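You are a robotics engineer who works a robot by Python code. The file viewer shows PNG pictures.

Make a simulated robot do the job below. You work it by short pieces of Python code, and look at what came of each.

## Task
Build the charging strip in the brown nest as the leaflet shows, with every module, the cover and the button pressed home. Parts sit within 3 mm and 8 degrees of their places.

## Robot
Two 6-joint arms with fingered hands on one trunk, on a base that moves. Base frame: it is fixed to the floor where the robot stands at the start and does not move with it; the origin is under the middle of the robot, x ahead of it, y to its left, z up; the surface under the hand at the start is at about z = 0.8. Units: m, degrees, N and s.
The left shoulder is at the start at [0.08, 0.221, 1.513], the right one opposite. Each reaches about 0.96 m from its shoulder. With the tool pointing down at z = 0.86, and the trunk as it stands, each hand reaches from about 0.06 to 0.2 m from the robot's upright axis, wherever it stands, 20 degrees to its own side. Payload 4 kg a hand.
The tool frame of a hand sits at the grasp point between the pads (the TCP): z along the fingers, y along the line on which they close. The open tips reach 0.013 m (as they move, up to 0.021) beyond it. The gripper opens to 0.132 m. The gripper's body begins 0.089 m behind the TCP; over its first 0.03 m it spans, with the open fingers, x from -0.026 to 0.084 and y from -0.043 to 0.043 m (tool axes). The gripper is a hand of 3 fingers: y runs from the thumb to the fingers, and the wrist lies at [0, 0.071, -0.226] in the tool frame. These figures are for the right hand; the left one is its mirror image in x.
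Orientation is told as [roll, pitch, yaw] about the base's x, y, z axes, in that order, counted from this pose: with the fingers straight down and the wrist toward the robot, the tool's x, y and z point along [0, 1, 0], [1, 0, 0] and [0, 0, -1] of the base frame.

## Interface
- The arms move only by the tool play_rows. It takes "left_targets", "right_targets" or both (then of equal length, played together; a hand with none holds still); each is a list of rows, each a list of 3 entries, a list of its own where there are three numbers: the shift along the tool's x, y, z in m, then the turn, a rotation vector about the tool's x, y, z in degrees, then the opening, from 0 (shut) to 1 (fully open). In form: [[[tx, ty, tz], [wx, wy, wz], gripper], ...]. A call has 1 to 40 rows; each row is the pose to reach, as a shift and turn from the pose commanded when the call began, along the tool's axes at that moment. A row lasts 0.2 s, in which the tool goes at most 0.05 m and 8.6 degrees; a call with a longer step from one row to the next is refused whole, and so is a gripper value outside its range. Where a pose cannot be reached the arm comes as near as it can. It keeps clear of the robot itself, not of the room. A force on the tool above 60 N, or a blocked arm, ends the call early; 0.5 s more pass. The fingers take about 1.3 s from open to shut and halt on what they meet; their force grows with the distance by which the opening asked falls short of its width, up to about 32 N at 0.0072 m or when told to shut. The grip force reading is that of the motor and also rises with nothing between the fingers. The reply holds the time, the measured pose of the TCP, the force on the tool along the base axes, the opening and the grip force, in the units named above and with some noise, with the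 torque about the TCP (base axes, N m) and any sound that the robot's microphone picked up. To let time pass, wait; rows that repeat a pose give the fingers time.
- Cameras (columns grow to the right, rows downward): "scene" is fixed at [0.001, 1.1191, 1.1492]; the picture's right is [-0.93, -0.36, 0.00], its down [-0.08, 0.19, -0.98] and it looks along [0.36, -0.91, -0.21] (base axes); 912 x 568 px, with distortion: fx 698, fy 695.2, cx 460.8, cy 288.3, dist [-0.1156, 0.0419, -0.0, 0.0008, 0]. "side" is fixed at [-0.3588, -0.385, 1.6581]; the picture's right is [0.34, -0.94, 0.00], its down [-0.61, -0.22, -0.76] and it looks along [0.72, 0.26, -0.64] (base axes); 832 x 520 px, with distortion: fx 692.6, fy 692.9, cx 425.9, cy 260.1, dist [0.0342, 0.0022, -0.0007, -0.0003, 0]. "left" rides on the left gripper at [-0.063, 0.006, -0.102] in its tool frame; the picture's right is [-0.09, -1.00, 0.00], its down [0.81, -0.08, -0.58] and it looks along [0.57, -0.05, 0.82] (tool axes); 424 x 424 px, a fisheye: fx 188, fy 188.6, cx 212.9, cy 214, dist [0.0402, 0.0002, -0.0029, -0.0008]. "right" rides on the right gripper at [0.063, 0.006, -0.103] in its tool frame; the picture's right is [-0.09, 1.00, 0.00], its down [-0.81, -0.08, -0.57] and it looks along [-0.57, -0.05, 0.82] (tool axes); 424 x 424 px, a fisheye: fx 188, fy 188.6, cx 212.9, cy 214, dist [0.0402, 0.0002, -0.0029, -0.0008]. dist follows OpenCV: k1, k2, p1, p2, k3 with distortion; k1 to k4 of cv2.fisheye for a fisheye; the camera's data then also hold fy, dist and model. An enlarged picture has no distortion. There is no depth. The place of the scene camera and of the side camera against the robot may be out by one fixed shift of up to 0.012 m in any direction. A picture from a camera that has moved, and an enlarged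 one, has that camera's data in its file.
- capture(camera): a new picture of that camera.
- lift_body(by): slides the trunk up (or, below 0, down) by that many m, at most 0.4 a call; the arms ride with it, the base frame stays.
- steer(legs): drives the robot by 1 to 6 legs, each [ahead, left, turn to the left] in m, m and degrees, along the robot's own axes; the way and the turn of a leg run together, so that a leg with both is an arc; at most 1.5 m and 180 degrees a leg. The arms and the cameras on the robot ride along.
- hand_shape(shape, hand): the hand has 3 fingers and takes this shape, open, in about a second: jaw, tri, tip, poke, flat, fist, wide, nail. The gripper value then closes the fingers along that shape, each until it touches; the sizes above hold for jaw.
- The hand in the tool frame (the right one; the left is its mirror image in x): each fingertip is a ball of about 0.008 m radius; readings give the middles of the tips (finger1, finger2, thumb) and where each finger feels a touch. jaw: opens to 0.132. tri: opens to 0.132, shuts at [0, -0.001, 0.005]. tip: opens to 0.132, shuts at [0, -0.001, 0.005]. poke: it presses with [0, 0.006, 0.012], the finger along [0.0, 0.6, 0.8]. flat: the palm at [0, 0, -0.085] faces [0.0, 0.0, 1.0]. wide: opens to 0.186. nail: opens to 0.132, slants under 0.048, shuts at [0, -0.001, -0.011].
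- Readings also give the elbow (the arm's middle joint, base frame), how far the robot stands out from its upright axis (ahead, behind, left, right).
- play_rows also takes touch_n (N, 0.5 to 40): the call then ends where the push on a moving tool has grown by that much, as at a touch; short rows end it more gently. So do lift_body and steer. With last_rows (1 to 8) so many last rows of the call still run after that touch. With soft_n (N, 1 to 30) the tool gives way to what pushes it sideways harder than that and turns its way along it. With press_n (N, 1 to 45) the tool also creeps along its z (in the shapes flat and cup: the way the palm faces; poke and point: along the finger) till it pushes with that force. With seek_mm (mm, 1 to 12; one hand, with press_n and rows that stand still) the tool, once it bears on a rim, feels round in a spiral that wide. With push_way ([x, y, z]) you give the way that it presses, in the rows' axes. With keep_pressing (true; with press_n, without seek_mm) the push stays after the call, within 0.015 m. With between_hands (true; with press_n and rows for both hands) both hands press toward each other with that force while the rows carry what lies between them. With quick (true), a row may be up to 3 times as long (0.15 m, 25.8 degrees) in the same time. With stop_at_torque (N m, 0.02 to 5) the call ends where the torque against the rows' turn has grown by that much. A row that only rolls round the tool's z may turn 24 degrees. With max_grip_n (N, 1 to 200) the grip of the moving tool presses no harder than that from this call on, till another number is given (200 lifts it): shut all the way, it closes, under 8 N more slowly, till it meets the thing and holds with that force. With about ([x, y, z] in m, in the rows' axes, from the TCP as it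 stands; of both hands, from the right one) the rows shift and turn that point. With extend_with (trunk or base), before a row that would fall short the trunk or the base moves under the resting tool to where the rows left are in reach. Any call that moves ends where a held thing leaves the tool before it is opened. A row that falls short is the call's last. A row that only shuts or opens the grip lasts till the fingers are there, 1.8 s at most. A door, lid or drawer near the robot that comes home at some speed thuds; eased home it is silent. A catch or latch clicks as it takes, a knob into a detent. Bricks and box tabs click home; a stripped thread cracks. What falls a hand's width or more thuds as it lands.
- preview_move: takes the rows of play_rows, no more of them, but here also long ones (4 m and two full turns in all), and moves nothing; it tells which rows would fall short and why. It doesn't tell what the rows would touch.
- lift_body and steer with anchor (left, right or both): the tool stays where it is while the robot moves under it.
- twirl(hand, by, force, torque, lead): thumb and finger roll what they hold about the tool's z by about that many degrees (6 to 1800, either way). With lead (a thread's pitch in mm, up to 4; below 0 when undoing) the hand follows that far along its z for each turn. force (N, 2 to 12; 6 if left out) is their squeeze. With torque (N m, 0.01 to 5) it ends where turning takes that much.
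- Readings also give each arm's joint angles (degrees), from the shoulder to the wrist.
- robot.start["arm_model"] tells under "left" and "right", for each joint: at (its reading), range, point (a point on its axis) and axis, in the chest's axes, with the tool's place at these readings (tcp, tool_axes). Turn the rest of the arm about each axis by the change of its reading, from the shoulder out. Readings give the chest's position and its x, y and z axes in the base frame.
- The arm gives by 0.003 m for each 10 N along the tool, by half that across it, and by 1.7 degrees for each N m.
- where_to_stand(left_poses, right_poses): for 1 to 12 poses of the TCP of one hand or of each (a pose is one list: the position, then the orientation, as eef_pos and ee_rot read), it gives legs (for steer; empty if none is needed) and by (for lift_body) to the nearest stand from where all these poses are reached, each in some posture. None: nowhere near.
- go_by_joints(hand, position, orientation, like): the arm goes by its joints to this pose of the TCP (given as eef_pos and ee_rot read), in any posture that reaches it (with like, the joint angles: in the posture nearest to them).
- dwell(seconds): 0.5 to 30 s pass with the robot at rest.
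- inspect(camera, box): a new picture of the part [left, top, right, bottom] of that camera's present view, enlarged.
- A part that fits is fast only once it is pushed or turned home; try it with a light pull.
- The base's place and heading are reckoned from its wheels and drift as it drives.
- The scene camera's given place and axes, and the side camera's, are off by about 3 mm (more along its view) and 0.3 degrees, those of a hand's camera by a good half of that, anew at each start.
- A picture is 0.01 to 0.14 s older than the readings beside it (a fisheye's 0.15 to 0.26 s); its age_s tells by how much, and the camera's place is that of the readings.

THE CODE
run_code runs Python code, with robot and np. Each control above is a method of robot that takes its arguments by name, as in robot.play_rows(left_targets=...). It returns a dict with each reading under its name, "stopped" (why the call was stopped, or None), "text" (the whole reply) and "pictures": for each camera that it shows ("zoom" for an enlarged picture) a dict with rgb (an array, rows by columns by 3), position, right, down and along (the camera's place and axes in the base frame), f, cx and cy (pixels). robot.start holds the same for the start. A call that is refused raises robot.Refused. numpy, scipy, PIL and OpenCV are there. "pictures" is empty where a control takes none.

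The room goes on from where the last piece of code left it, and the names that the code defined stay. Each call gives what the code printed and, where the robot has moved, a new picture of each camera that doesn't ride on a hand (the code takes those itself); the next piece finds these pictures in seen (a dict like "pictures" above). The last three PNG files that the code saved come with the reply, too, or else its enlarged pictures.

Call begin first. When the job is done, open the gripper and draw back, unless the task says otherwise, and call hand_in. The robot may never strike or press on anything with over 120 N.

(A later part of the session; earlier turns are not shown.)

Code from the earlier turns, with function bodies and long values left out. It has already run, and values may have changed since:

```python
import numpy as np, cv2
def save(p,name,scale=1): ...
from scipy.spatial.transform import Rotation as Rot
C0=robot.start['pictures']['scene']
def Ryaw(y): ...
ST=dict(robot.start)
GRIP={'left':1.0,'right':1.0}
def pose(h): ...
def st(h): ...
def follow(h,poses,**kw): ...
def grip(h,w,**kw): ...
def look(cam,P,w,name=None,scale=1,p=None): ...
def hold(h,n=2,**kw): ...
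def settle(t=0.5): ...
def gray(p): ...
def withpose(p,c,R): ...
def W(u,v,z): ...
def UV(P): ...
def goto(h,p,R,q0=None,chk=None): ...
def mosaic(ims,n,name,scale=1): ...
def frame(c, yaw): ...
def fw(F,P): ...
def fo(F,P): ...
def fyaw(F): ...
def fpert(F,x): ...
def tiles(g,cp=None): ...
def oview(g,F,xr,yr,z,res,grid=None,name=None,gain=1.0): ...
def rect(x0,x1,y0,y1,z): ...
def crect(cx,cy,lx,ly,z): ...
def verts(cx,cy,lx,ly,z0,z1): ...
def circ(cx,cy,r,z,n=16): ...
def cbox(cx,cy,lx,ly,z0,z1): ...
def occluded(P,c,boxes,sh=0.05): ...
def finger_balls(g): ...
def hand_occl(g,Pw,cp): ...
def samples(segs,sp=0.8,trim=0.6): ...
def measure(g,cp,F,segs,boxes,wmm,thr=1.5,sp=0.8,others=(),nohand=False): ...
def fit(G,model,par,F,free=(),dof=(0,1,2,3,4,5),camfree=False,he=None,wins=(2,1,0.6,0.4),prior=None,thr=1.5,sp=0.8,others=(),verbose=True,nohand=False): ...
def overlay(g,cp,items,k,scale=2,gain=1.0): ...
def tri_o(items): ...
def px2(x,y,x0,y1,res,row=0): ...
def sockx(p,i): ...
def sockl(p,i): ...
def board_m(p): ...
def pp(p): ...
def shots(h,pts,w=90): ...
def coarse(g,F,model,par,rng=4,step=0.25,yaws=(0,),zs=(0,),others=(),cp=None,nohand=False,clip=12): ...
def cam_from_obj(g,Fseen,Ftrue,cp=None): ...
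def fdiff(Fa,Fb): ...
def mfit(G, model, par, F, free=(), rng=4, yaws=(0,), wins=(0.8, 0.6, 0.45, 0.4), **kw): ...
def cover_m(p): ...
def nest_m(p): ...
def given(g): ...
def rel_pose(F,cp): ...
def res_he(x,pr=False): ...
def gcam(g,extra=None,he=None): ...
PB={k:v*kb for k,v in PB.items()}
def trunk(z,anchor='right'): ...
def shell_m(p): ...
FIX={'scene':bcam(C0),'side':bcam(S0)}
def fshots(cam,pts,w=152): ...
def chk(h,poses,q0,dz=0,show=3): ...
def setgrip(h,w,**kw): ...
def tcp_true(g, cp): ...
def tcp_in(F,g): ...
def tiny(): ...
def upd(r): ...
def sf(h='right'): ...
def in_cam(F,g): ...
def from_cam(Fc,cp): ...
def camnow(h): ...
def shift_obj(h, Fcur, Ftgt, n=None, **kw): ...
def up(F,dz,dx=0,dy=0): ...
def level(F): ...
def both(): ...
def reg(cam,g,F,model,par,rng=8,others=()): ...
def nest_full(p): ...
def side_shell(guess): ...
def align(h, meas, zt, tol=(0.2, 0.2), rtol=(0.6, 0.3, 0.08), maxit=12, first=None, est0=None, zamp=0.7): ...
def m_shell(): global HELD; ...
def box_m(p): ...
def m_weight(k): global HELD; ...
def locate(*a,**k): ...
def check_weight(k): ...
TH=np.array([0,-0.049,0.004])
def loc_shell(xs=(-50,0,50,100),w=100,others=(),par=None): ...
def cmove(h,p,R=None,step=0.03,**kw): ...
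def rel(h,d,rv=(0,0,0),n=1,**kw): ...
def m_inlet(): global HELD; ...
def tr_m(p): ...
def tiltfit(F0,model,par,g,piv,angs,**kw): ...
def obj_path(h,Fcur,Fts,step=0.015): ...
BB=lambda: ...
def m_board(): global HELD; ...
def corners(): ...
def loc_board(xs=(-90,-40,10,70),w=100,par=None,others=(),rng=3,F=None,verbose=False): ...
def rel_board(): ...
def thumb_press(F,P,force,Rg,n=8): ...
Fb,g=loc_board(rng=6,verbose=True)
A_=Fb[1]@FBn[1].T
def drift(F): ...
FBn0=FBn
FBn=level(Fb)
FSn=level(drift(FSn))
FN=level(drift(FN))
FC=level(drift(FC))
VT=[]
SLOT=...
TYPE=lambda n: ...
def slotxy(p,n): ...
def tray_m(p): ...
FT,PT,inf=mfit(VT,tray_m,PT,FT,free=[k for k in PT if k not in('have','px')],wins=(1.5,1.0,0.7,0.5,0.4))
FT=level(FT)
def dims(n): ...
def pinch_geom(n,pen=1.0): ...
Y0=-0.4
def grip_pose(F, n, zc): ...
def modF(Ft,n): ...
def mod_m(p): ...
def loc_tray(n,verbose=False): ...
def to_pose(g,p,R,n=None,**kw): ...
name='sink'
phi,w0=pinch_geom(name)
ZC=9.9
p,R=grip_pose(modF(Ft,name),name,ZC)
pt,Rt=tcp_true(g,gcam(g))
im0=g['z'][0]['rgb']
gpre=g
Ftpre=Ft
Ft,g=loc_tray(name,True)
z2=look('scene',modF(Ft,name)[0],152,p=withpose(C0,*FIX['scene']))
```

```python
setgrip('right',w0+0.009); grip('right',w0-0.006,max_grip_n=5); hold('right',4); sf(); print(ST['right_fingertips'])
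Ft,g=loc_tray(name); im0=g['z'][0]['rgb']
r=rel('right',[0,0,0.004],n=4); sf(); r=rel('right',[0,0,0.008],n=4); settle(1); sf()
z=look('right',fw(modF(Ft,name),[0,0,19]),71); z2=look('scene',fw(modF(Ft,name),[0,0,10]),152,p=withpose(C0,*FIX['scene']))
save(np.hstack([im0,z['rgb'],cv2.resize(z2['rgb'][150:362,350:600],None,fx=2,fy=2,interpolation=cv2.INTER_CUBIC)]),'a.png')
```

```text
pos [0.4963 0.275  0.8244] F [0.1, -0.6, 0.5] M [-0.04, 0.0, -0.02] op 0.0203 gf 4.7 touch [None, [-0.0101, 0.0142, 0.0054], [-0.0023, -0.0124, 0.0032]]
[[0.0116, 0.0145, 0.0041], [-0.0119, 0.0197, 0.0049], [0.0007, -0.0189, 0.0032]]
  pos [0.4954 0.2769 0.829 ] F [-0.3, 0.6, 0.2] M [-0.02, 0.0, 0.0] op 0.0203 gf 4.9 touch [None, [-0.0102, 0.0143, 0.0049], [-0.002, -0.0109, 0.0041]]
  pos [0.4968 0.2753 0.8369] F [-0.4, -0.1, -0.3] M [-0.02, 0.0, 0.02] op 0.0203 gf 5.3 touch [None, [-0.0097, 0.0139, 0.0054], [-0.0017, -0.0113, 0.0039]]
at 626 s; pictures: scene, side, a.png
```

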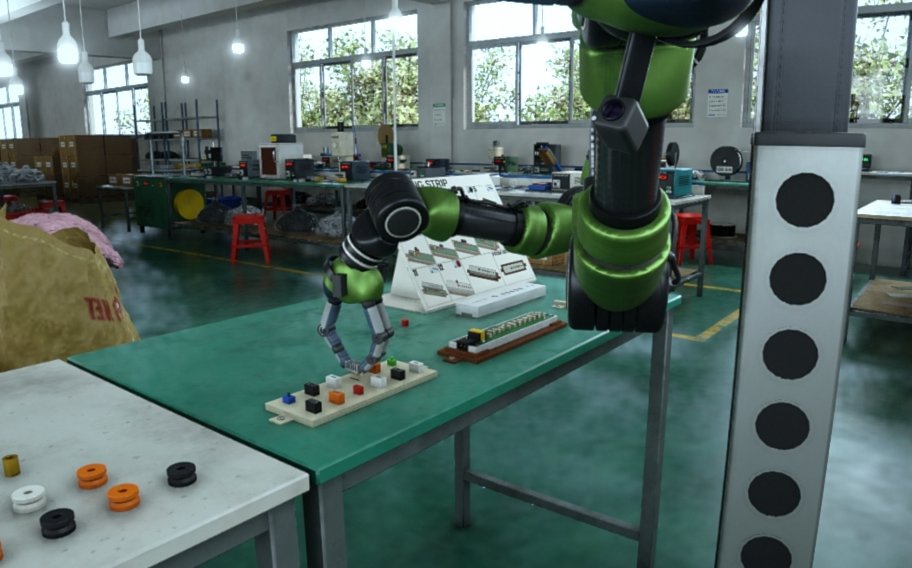

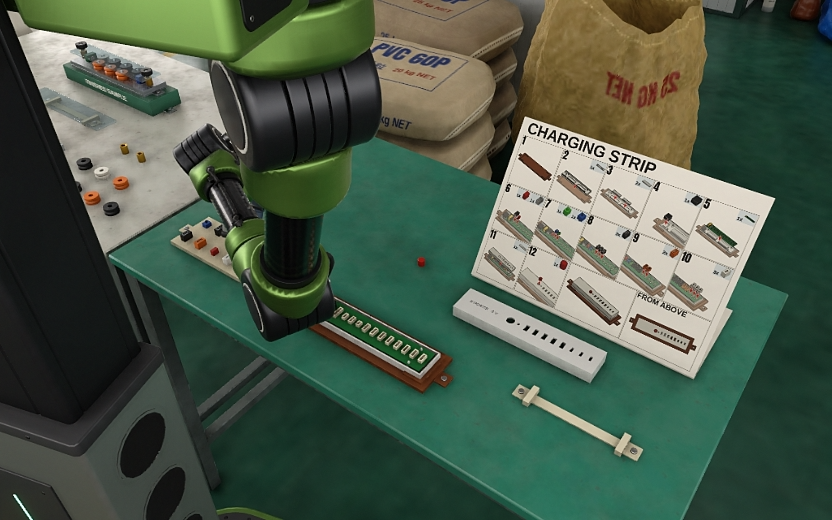

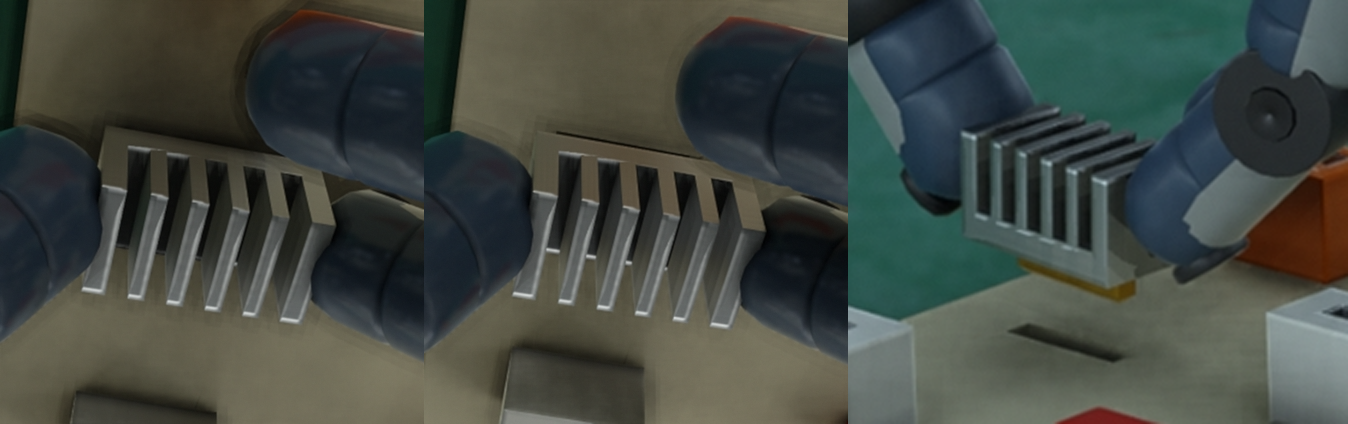

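```python
def mod_m(p):  # origin at the bottom centre of the body
    a,b,h=p['a'],p['b'],p['h']
    if 'ft' in p:
        ft,bh=p['ft'],p['bh']; ys=np.linspace(-b/2+ft/2,b/2-ft/2,6); sg=crect(0,0,a,b,0); bx=[cbox(0,0,a,b,0,bh)]
        for i,y in enumerate(ys):
            r=crect(0,y,a,ft,h); sg+=r; bx.append(cbox(0,y,a,ft,0,h))
            for s in(-1,1): sg.append([(a/2,y+s*ft/2,0 if (i,s) in((0,-1),(5,1)) else bh),(a/2,y+s*ft/2,h)])
            if i<5: sg.append([(a/2,y+ft/2,bh),(a/2,ys[i+1]-ft/2,bh)]); sg.append([(-a/2,y+ft/2,bh),(-a/2,ys[i+1]-ft/2,bh)])
        return sg,bx
    sg=crect(0,0,a,b,h)+crect(0,0,a,b,0)+verts(0,0,a,b,0,h); bx=[cbox(0,0,a,b,0,h)]
    if 'oa' in p: sg+=crect(0,0,p['oa'],p['ob'],h)
    if 'sr' in p: bx.append(cbox(0,0,2*p['sr']+1,2*p['sr']+1,h,h+p['sh']+0.5))
    return sg,bx
def one(g,k=0): return dict(g,z=[g['z'][k]])
PM=dict(a=13.93,b=25.87,h=13.15,ft=2.0,bh=3.2)
F0,PM,inf=fit([one(gpre)],mod_m,PM,modF(Ftpre,name),free=list(PM),dof=(0,1),prior=[0.05]*6,wins=(0.8,0.5,0.35,0.3),sp=0.4); pp(PM)
def in_hand(Fguess,PM,rng=2,yaws=(-4,-2,0,2,4),g=None,prior=(1,1,0.7,4,4,4),tilts=(0,)):
    if g is None: settle(0.5); g=shots('right',[fw(Fguess,[0,0,PM['h']/2])],71)
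    g1=one(g); g1['op']=ST['right_opening']-0.002; best=None
    for tl in tilts:
        Rr=Rot.from_euler('y',tl,degrees=True).as_matrix(); pv=np.array([0,0,PM['h']-3]); Fq=(fw(Fguess,pv-Rr@pv),Fguess[1]@Rr)
        if rng: Fq,_=coarse(g1,Fq,mod_m,PM,rng,0.2,yaws=yaws)
        F1,_,inf=fit([g1],mod_m,PM,Fq,prior=prior,wins=(0.8,0.5,0.35,0.3) if rng else (0.5,0.35,0.3),sp=0.4,verbose=False); sc=inf['n']*inf['inl']
        if best is None or sc>best[0]: best=(sc,F1,inf)
    g['hinf']=best[2]; return best[1],g
HELD0=in_cam(modF(Ftpre,name),gpre)
Fg=from_cam(HELD0,camnow('right')); Fh,g=in_hand(Fg,PM); i_=g['hinf']; print(fdiff(Fg,Fh).round(2),i_['n'],i_['inl'],i_['med'],i_['sd']); HELD=in_cam(Fh,g)
save(np.hstack([overlay(gpre,None,[(F0,mod_m,PM)],0,1.6,1.4),overlay(g,None,[(Fh,mod_m,PM)],0,1.6,1.4)]),'a.png')
```

```text
fit n=739 med=0.113 inl=0.65 d [ 0.02 -0.05] sd [0.05 0.02]
{'a': 13.73, 'b': 26.02, 'h': 12.98, 'ft': 2.55, 'bh': 3.13}
[-1.87  1.04 -0.62  0.88  4.38 -2.17] 451 0.7361419068736141 0.0682556103836055 [0.2291 0.114  0.3812 0.3992 0.9602 0.327 ]
at 627 s; pictures: scene, side, a.png
```

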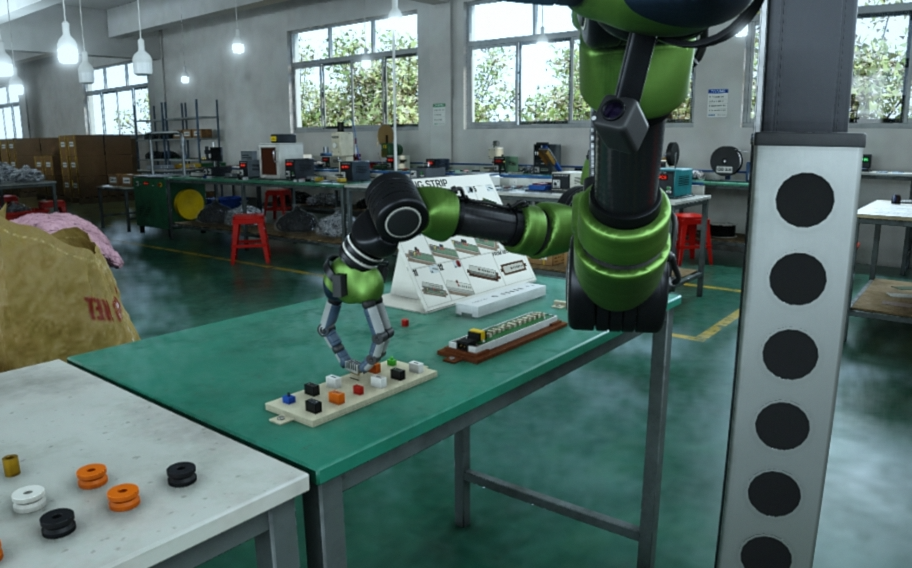

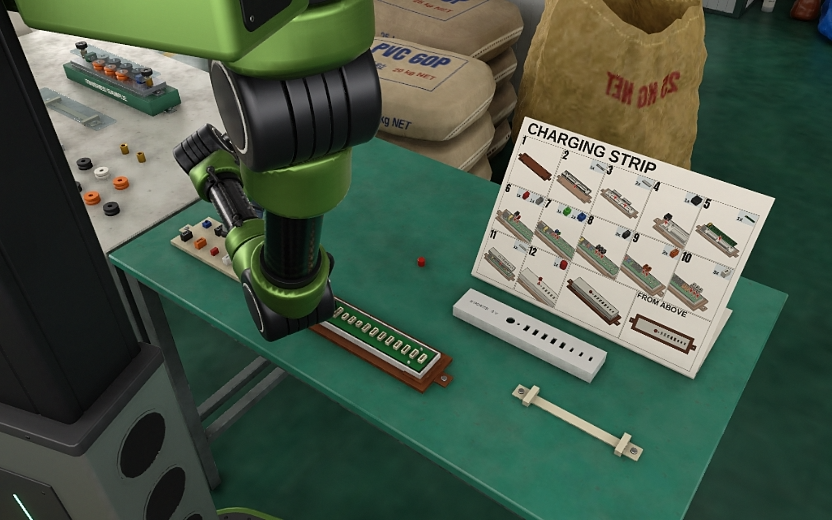

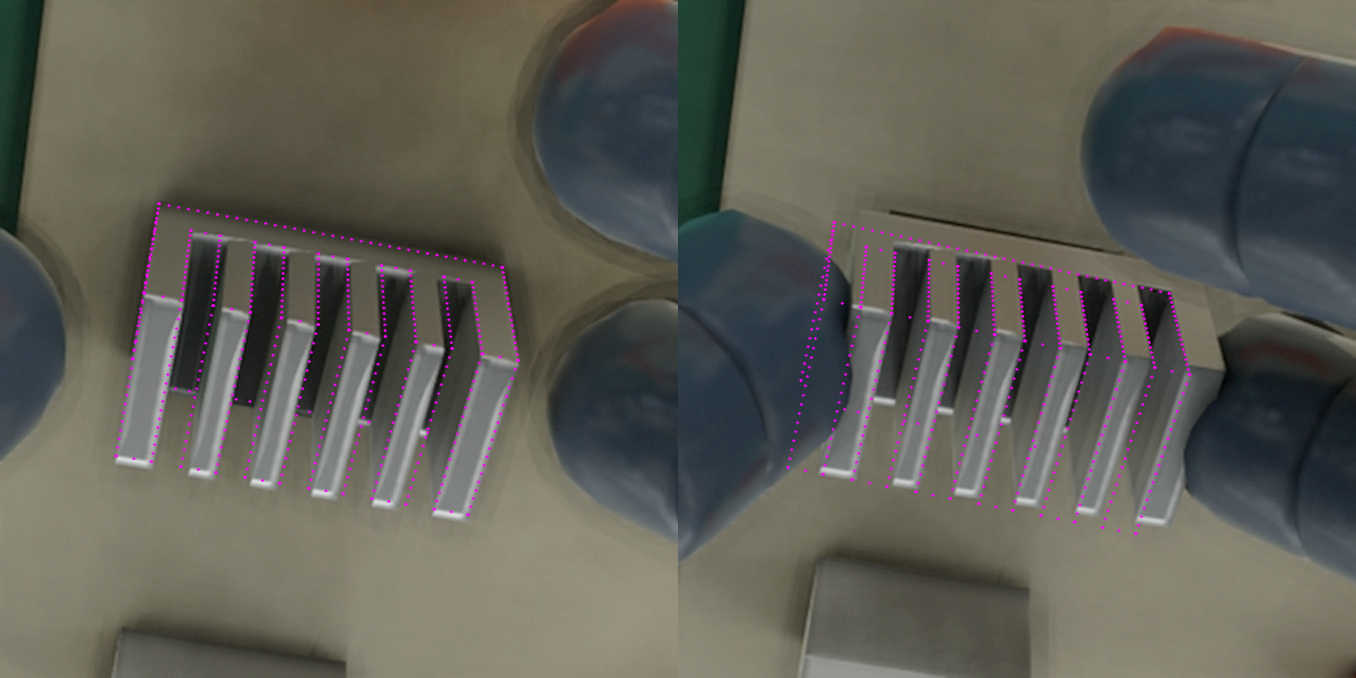

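```python
def mod_m(p):  # origin at the bottom centre of the body
    a,b,h=p['a'],p['b'],p['h']
    if 'ft' in p:
        bh=p['bh']; E=[(-b/2,-b/2+p['fo'])]+[((k-1.5)*p['fp']-p['ft']/2,(k-1.5)*p['fp']+p['ft']/2) for k in range(4)]+[(b/2-p['fo'],b/2)]
        sg=crect(0,0,a,b,0); bx=[cbox(0,0,a,b,0,bh)]
        for i,(y0,y1) in enumerate(E):
            sg+=rect(-a/2,a/2,y0,y1,h); bx.append([(-a/2,y0,0),(a/2,y1,h)])
            sg.append([(a/2,y0,0 if i==0 else bh),(a/2,y0,h)]); sg.append([(a/2,y1,0 if i==5 else bh),(a/2,y1,h)])
            if i<5: sg+=[[(s*a/2,y1,bh),(s*a/2,E[i+1][0],bh)] for s in(-1,1)]
        return sg,bx
    sg=crect(0,0,a,b,h)+crect(0,0,a,b,0)+verts(0,0,a,b,0,h); bx=[cbox(0,0,a,b,0,h)]
    if 'oa' in p: sg+=crect(0,0,p['oa'],p['ob'],h)
    if 'sr' in p: bx.append(cbox(0,0,2*p['sr']+1,2*p['sr']+1,h,h+p['sh']+0.5))
    return sg,bx
PM=dict(a=13.93,b=25.95,h=13.1,ft=1.9,fo=2.5,fp=4.5,bh=3.5)
F0,PM,inf=fit([one(gpre)],mod_m,PM,modF(Ftpre,name),free=list(PM),dof=(0,1),prior=[0.05]*6,wins=(0.6,0.4,0.3,0.25),sp=0.4); pp(PM)
def in_hand(Fguess,PM,starts=((0,0,0),),g=None,prior=(1,1,0.7,4,4,4),wins=(0.7,0.45,0.3,0.25)):
    if g is None: settle(0.5); g=shots('right',[fw(Fguess,[0,0,PM['h']/2])],71)
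    g1=one(g); g1['op']=ST['right_opening']-0.002; best=None
    for dx,dy,tl in starts:
        Rr=Rot.from_euler('y',tl,degrees=True).as_matrix(); pv=np.array([0,0,PM['h']-3]); Fq=(fw(Fguess,pv-Rr@pv+[dx,dy,0]),Fguess[1]@Rr)
        F1,_,inf=fit([g1],mod_m,PM,Fq,prior=prior,wins=wins,sp=0.4,verbose=False); sc=inf['n']*inf['inl']/(1+5*inf['med'])
        if best is None or sc>best[0]: best=(sc,F1,inf)
    g['hinf']=best[2]; return best[1],g
STARTS=[(dx,dy,0) for dx in(-0.7,0,0.7) for dy in(-2,-1.2,-0.4,0.4,1.2)]
Fh,g=in_hand(Fg,PM,STARTS,g=g); i_=g['hinf']; print(fdiff(Fg,Fh).round(2),i_['n'],i_['inl'],i_['med'],i_['sd']); HELD=in_cam(Fh,g)
save(np.hstack([overlay(gpre,None,[(F0,mod_m,PM)],0,1.6,1.4),overlay(g,None,[(Fh,mod_m,PM)],0,1.6,1.4)])[150:600],'a.png')
```

```text
fit n=795 med=0.024 inl=0.98 d [ 0.02 -0.03] sd [0.04 0.01]
{'a': 14.08, 'b': 25.99, 'h': 13.54, 'ft': 1.91, 'fo': 2.7, 'fp': 4.5, 'bh': 3.45}
[ 0.69 -0.56  0.21  2.93 -1.07 -1.03] 643 0.9160186625194401 0.025971477032095052 [0.114  0.0781 0.1992 0.269  0.3624 0.201 ]
at 627 s; pictures: a.png
```

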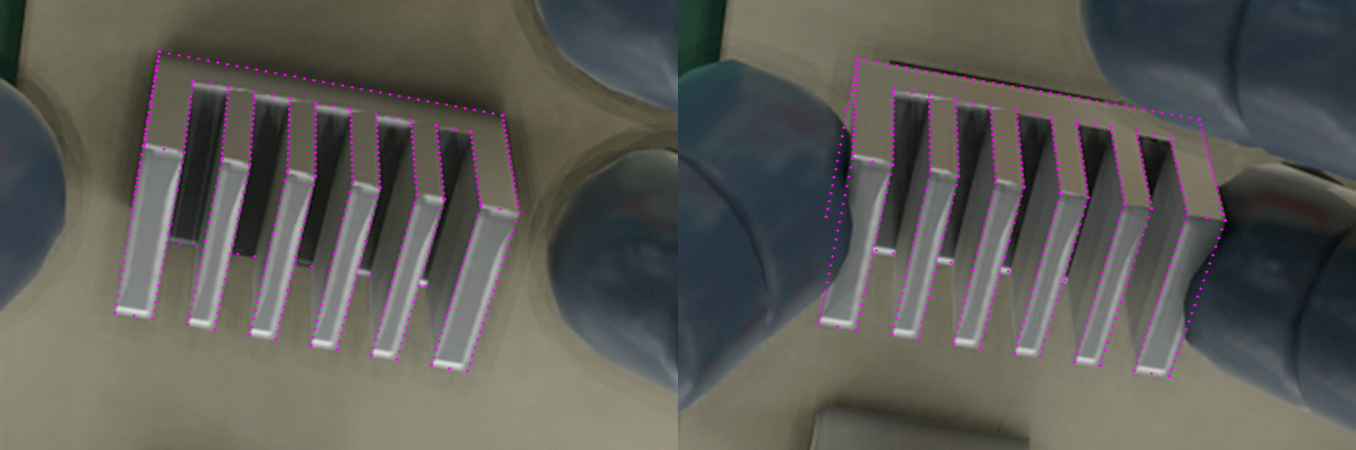

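```python
PIN=5.0; DONE={}
def sockF(Fb,i): return up(Fb,PB['sh'],sockx(PB,i))
def board_par():
    ex=[]
    for i,n in DONE.items():
        a,b,h=dims(n); ex.append(cbox(sockx(PB,i),0,a+1,b+1,PB['sh'],PB['sh']+h+(6 if n in('blue','green') else 0.5)))
    return dict(PB,extra=ex,use=[i for i in range(12) if i not in DONE])
def nest_tiles(i):
    x=sockx(PB,i); return [fw(FBn,p) for p in ((x+22,0,3),(x+55,0,3),(min(x+90,125),0,3),(x-35,18,0))]
def m_mod(i,starts=((0,0,0),),rng=2.5,verbose=False):
    global HELD
    settle(0.5); Fh=from_cam(HELD,camnow('right'))
    g=shots('right',[fw(Fh,[0,0,PM['h']/2])],71); g['z']+=shots('right',nest_tiles(i),100)['z']
    Fh,_=in_hand(Fh,PM,starts,g=g); HELD=in_cam(Fh,g); hi=g['hinf']
    Fb,_=locate('right',FBn,board_m,board_par(),None,g=g,rng=rng,others=[(Fh,[cbox(0,0,PM['a'],PM['b'],-PIN,PM['h']+5)])],prior=(2,2,2,.25,.25,.5),verbose=verbose)
    if hi['inl']<0.75 or g['inf']['inl']<0.75: print('   weak fit: hand %.2f (n %d) board %.2f (n %d)'%(hi['inl'],hi['n'],g['inf']['inl'],g['inf']['n']))
    m_mod.g=g; m_mod.Fb=Fb; m_mod.Fh=Fh
    return up(Fh,-PIN),sockF(Fb,i)
def show_mod(i,name='a.png'):
    g=m_mod.g; im=overlay(g,None,[(m_mod.Fh,mod_m,PM),(m_mod.Fb,board_m,dict(board_par(),use=[k for k in range(12) if k>i]))],0,1.0,1.4)
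    z2=look('scene',sockF(FBn,i)[0]+[0,0,0.008],152,p=withpose(C0,*FIX['scene']))
    save(np.hstack([im,cv2.resize((255*(z2['rgb'][165:377,320:620]/255)**0.7).astype('uint8'),None,fx=2,fy=2,interpolation=cv2.INTER_CUBIC)]),name)
def carry(i,hover=22):
    Fh=from_cam(HELD,camnow('right')); Ft=up(sockF(FBn,i),hover); Fa=(np.r_[Fh[0][:2],Ft[0][2]],Fh[1])
    follow('right',obj_path('right',Fh,[Fa,Ft],step=0.025))
carry(0); st('right'); Fh,Ft=m_mod(0,verbose=True); print(fdiff(Ft,Fh).round(2)); shift_obj('right',Fh,up(Ft,2.5)); Fh,Ft=m_mod(0,verbose=True); print(fdiff(Ft,Fh).round(2)); show_mod(0)
```

```text
max q6 80.54613828815218
right [0.3796 0.0327 0.8631] [-1.9, -2.4, -177.9] F [-0.2, -0.1, -0.6] M [0.0, 0.0, 0.02] op 0.0202 gf 4.9 q [-29.9, -21.4, 0.0, 130.4, -15.7, -74.8, -152.1] ch [0.0354, 0.1291, 1.3771]
  loc n=901 med=0.039 inl=0.81 moved [-0.18 -0.04  0.38  0.11  0.07 -0.03] sd [0.02 0.03 0.05 0.21 0.07 0.04]
[ 1.06 -0.54 16.27  0.35 -0.91  0.18]
  loc n=796 med=0.047 inl=0.76 moved [ 0.66  0.32  0.42  0.07 -0.03 -0.07] sd [0.02 0.03 0.05 0.19 0.06 0.05]
[-0.96  0.12  2.75 -0.13  1.77 -0.07]
at 632 s; pictures: scene, side, a.png
```

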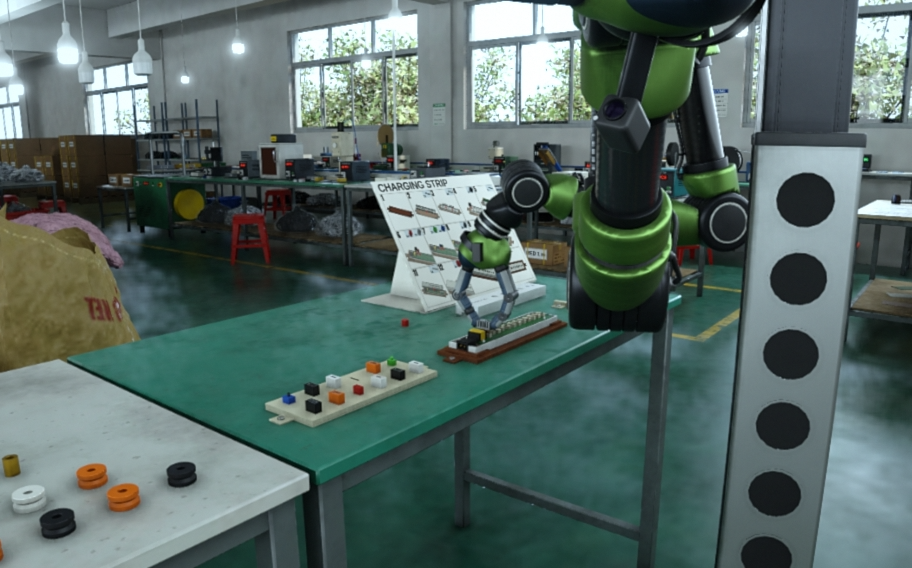

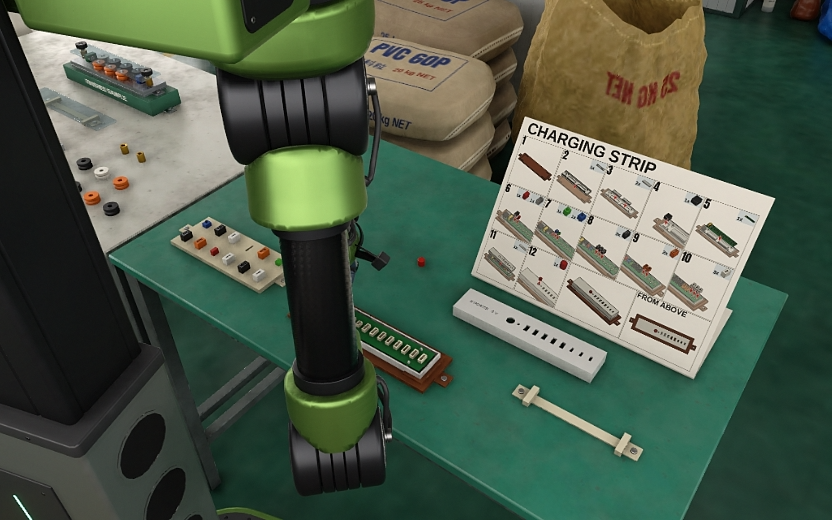

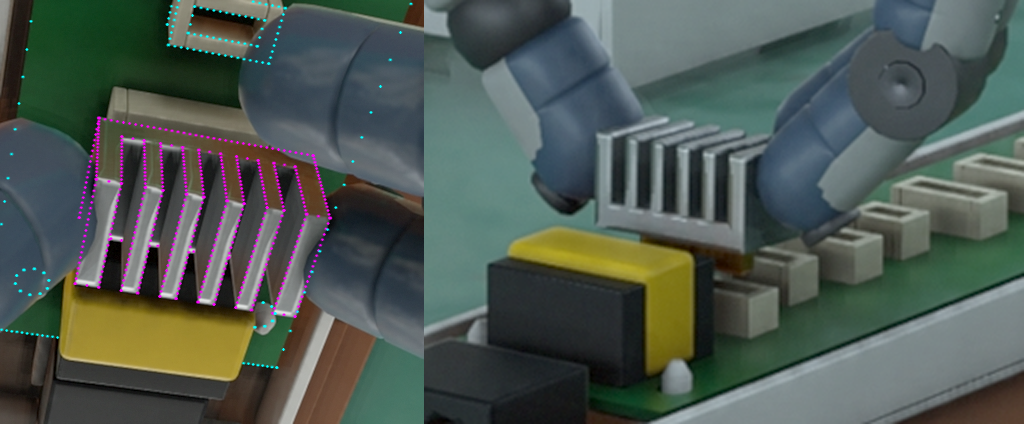

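```python
import inspect as _ins
print(PT['have'],DONE,name,PM)
st('right')
```

```text
['blue', 'black0', 'white0', 'sink', 'orange0', 'green', 'black1', 'orange1', 'red', 'white1', 'black2', 'white2'] {} sink {'a': np.float64(14.082220023905462), 'b': np.float64(25.986858749288402), 'h': np.float64(13.543663281913338), 'ft': np.float64(1.9130265495501513), 'fo': np.float64(2.702037536473993), 'fp': np.float64(4.498894936874387), 'bh': np.float64(3.454296753439315)}
right [0.3813 0.0334 0.8501] [-3.1, -2.4, -177.9] F [-0.3, -0.1, -0.3] M [-0.02, 0.01, 0.0] op 0.0202 gf 5.0 q [-28.9, -22.0, 0.0, 128.5, -14.5, -71.5, -151.8] ch [0.0354, 0.1291, 1.3772]
at 632 s; pictures: none, as the robot has not moved
```

```python
if 'sink' in PT['have']: PT['have']=[n for n in PT['have'] if n!='sink']
Fh,Ft,ok=align('right',lambda:m_mod(0),2.0,tol=(0.25,0.25),rtol=(2,2,1),maxit=8)
print(ok); show_mod(0); st('right')
print(PB)
```

```text
weak fit: hand 0.97 (n 639) board 0.74 (n 797)
  align 0 [-1.    0.09  2.84 -0.14  1.84 -0.08]
   weak fit: hand 0.97 (n 636) board 0.74 (n 787)
  align 1 [ 0.34 -0.23  2.12 -0.24  1.77 -0.08]
   weak fit: hand 0.97 (n 645) board 0.73 (n 780)
  align 2 [ 0.28 -0.15  0.82 -0.24  1.75 -0.06]
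   weak fit: hand 0.94 (n 636) board 0.73 (n 773)
  align 3 [-0.15  0.05  2.26 -0.21  1.76 -0.05]
True
right [0.3813 0.034  0.8494] [-3.1, -2.3, -178.0] F [-0.2, 0.5, 0.5] M [-0.01, 0.0, 0.02] op 0.0202 gf 4.6 q [-28.8, -22.1, 0.0, 128.5, -14.4, -71.4, -151.9] ch [0.0354, 0.1291, 1.3772]
{'L': np.float64(227.47179817356349), 'Wd': np.float64(44.970653584571075), 'hx0': np.float64(-103.83459259721809), 'hx1': np.float64(89.8218719303167), 'hy': np.float64(16.974221479821555), 'hr': np.float64(2.3198328162250976), 'sh': np.float64(5.559836899307478), 'sw': np.float64(7.317528978291306), 'wl': np.float64(1.9615242643163744), 'l0': np.float64(22.346426150109515), 'l1': np.float64(12.352251859262797), 'l2': np.float64(14.338351974740338), 'l3': np.float64(10.33745112622312), 'l4': np.float64(16.324683446412156), 'tx': -98, 'tl': 22, 'tw': 24, 'th': 15, 'tt': np.float64(11.734306553174104), 's0': np.float64(-74.0189587350214), 's1': np.float64(-57.03193156289633), 's2': np.float64(-42.04951227122035), 's3': np.float64(-27.046433960762272), 's4': np.float64(-11.042116170154799), 'pit': np.float64(16.5)}
at 637 s; pictures: scene, side, a.png
```

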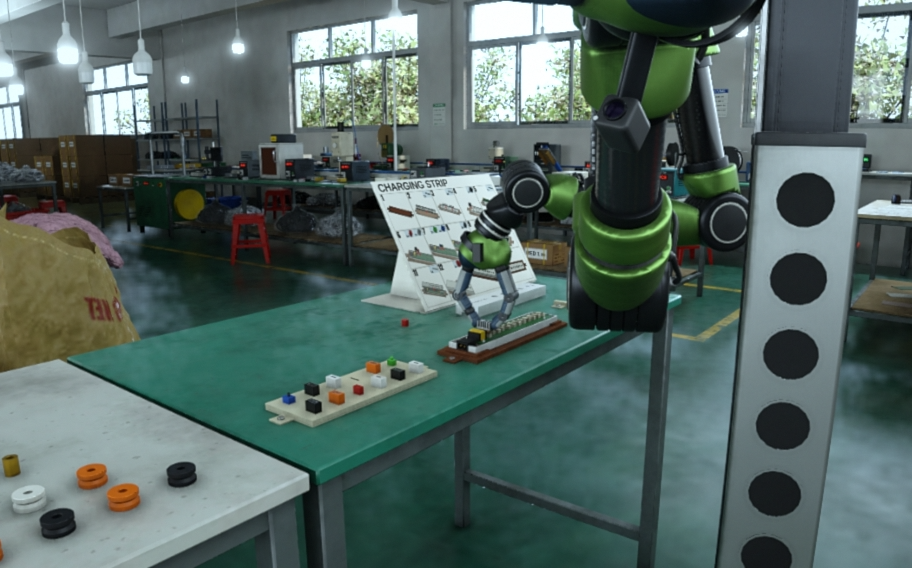

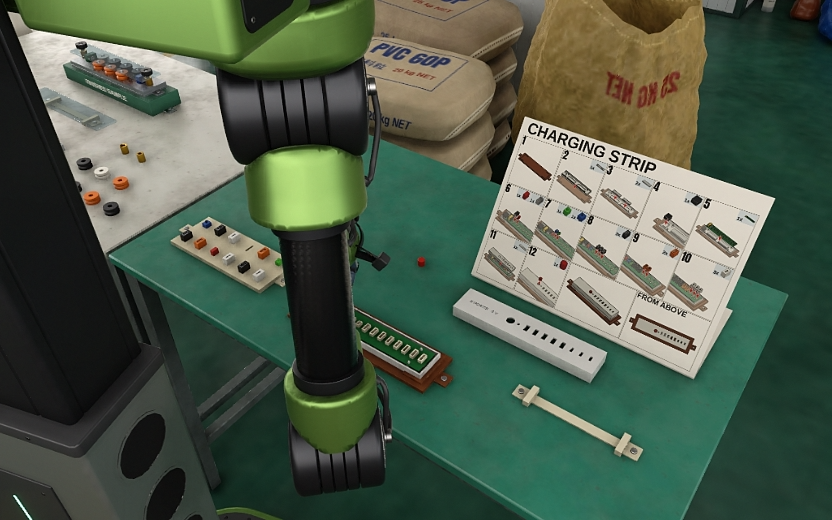

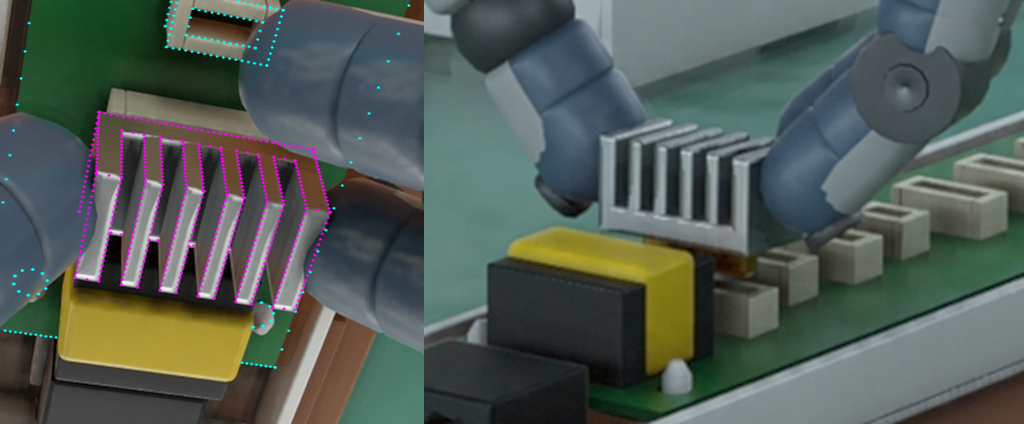

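```python
def down_way(h='right'):
    p,R=pose(h); return [float(x) for x in R.T@np.array([0,0,-1.])]
r=hold('right',12,press_n=2.5,push_way=down_way()); print(r['text'][:600]); sf()
Fh,Ft=m_mod(0); print(fdiff(Ft,Fh).round(2)); show_mod(0)
```

```text
time_s: 639.2
left_eef_pos: [0.0727, 0.8934, 1.218]
left_ee_rot: [86.2, -10.6, -20.6]
left_force: [0.0, -0.1, 0.1]
left_mean force: [-0.05, 0.02, -0.04]
left_moment: [0.0, 0.01, 0.01]
left_opening: 0.132
left_grasp_force: 0.1
left_shape: jaw
left_fingertips: [[-0.0118, 0.0751, 0.004], [0.0121, 0.0741, 0.0052], [-0.0003, -0.075, 0.0048]]
left_joint angles: [100.9, 4.9, 0.0, 135.6, -8.7, -60.6, -78.6]
left_elbow: [0.102, 0.4158, 1.0087]
right_eef_pos: [0.3814, 0.0333, 0.8406]
right_ee_rot: [-3.1, -2.3, -178.0]
right_force: [0.5, 0.8, 2.5]
right_mean force: [-0.09, -0.02, 0.55]
right_moment: [0.0
  pos [0.3814 0.0333 0.8406] F [0.5, 0.8, 2.5] M [0.01, -0.04, 0.01] op 0.0202 gf 4.8 touch [None, [-0.0101, 0.0142, 0.0048], [-0.0028, -0.011, 0.0041]]
   weak fit: hand 0.97 (n 645) board 0.72 (n 755)
[ 0.41  0.08 -4.58  0.5   0.52 -0.02]
at 640 s; pictures: scene, side, a.png
```

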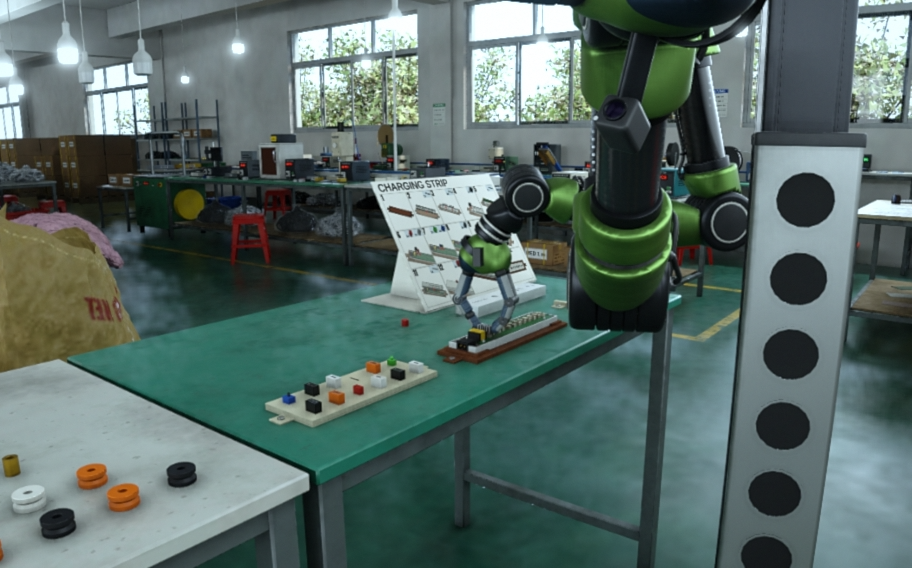

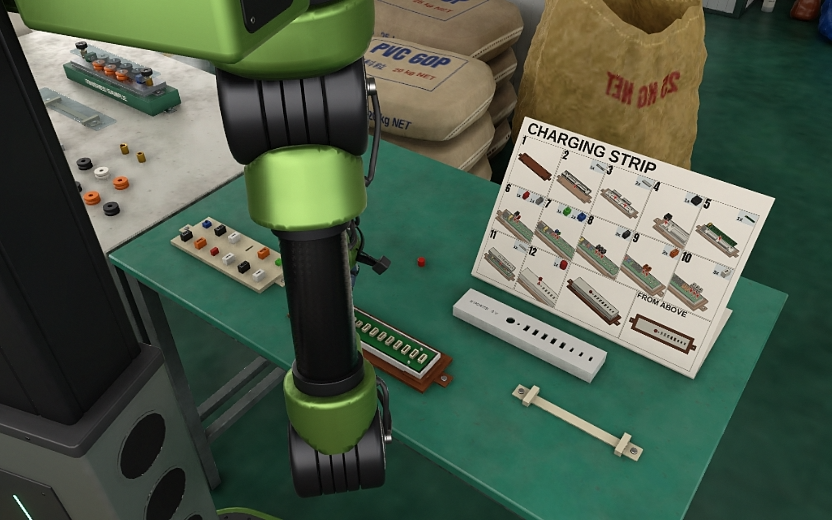

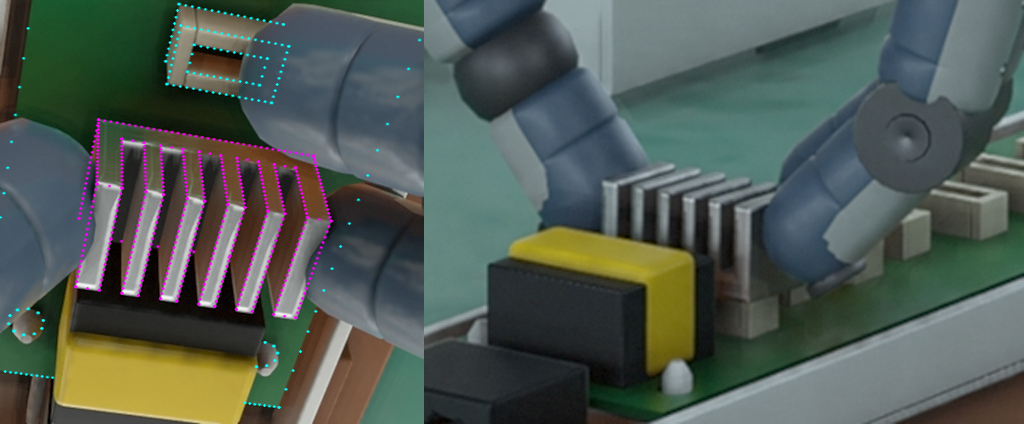

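```python
print(r['text'][600:]); print([k for k in r.keys()])
phi,w0=pinch_geom('sink'); print(phi,w0,GRIP)
```

```text
1, -0.04, 0.01]
right_opening: 0.0202
right_grasp_force: 4.8
right_shape: jaw
right_fingertips: [[0.0116, 0.0145, 0.0041], [-0.0119, 0.0197, 0.0049], [0.0007, -0.0189, 0.0032]]
right_touch: [-, [-0.0101, 0.0142, 0.0048], [-0.0028, -0.011, 0.0041]]
right_joint angles: [-28.7, -22.4, 0.0, 127.5, -14.5, -70.0, -151.7]
right_elbow: [0.0207, -0.1468, 1.0168]
right joints allow a turn about the tool's z of: [70.0, -10.0]
trunk travel left (down, up): [-0.632, 0.208]
robot x, y, heading: [0.0363, 0.1262, 0.1]
stands out: [0.409, 0.29, 0.807, 0.343]
chest position: [0.0352, 0.1292, 1.3772]
chest axes: [[1.0, -0.0006, -0.0003], [0.0006, 1.0, -0.0009], [0.0003, 0.0009, 1.0]]
['stopped', 'text', 'time_s', 'left_eef_pos', 'left_ee_rot', 'left_force', 'left_mean force', 'left_moment', 'left_opening', 'left_grasp_force', 'left_shape', 'left_fingertips', 'left_joint angles', 'left_elbow', 'right_eef_pos', 'right_ee_rot', 'right_force', 'right_mean force', 'right_moment', 'right_opening', 'right_grasp_force', 'right_shape', 'right_fingertips', 'right_touch', 'right_joint angles', 'right_elbow', "right joints allow a turn about the tool's z of", 'trunk travel left (down, up)', 'robot x, y, heading', 'stands out', 'chest position', 'chest axes', 'pictures']
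17.249236507406362 0.02423758989256009 {'left': 1.0, 'right': 0.13816355979212186}
at 640 s; pictures: none, as the robot has not moved
```

```python
Fs=sockF(m_mod.Fb,0)
setgrip('right',w0+0.009); rel('right',[0,0,0.025],n=3)
DONE[0]='sink'
setgrip('right',0.08,max_grip_n=200)
Rg=Ryaw(164)
cmove('right',fw(Fs,[0,0,13.5+16])-Rg@TH,Rg); st('right')
r=rel('right',[0,0,-0.012],n=6,touch_n=2); print(r['stopped']); sf()
r=hold('right',6,press_n=10); sf()
r=hold('right',5,press_n=20); sf()
z2=look('scene',Fs[0]+[0,0,0.008],152,p=withpose(C0,*FIX['scene'])); save(z2['rgb'],'a.png')
```

```text
  >> heard: snap
right [0.3325 0.0534 0.8635] [-0.1, 0.2, 163.9] F [0.2, -0.5, 0.1] M [0.0, 0.02, 0.0] op 0.0801 gf 0.2 q [-48.3, -23.6, 0.0, 131.4, -35.6, -88.1, -120.7] ch [0.0353, 0.1291, 1.3772]
STOPPED: stopped in row 6 (right hand): the force on the tool changed by as much as was asked; the commanded pose now lies on the row's line, as far along as the tool go
stopped in row 6 (right hand): the force on the tool changed by as much as was asked; the commanded pose now lies on the row's line, as far along as the tool got
  pos [0.3319 0.0521 0.8533] F [0.2, 0.6, 2.0] M [-0.02, -0.07, 0.03] op 0.0801 gf 0.1 touch [None, None, [-0.0002, -0.0543, 0.0135]]
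  pos [0.3315 0.0527 0.8531] F [-0.2, -0.8, 9.7] M [-0.16, -0.5, -0.06] op 0.0789 gf 0.0 touch [None, None, [0.0004, -0.0538, 0.0126]]
  pos [0.3319 0.0537 0.8513] F [-2.8, -0.9, 22.2] M [-0.39, -1.04, -0.08] op 0.081 gf 0.1 touch [None, None, [0.0025, -0.054, 0.0147]]
at 651 s; pictures: scene, side, a.png
```

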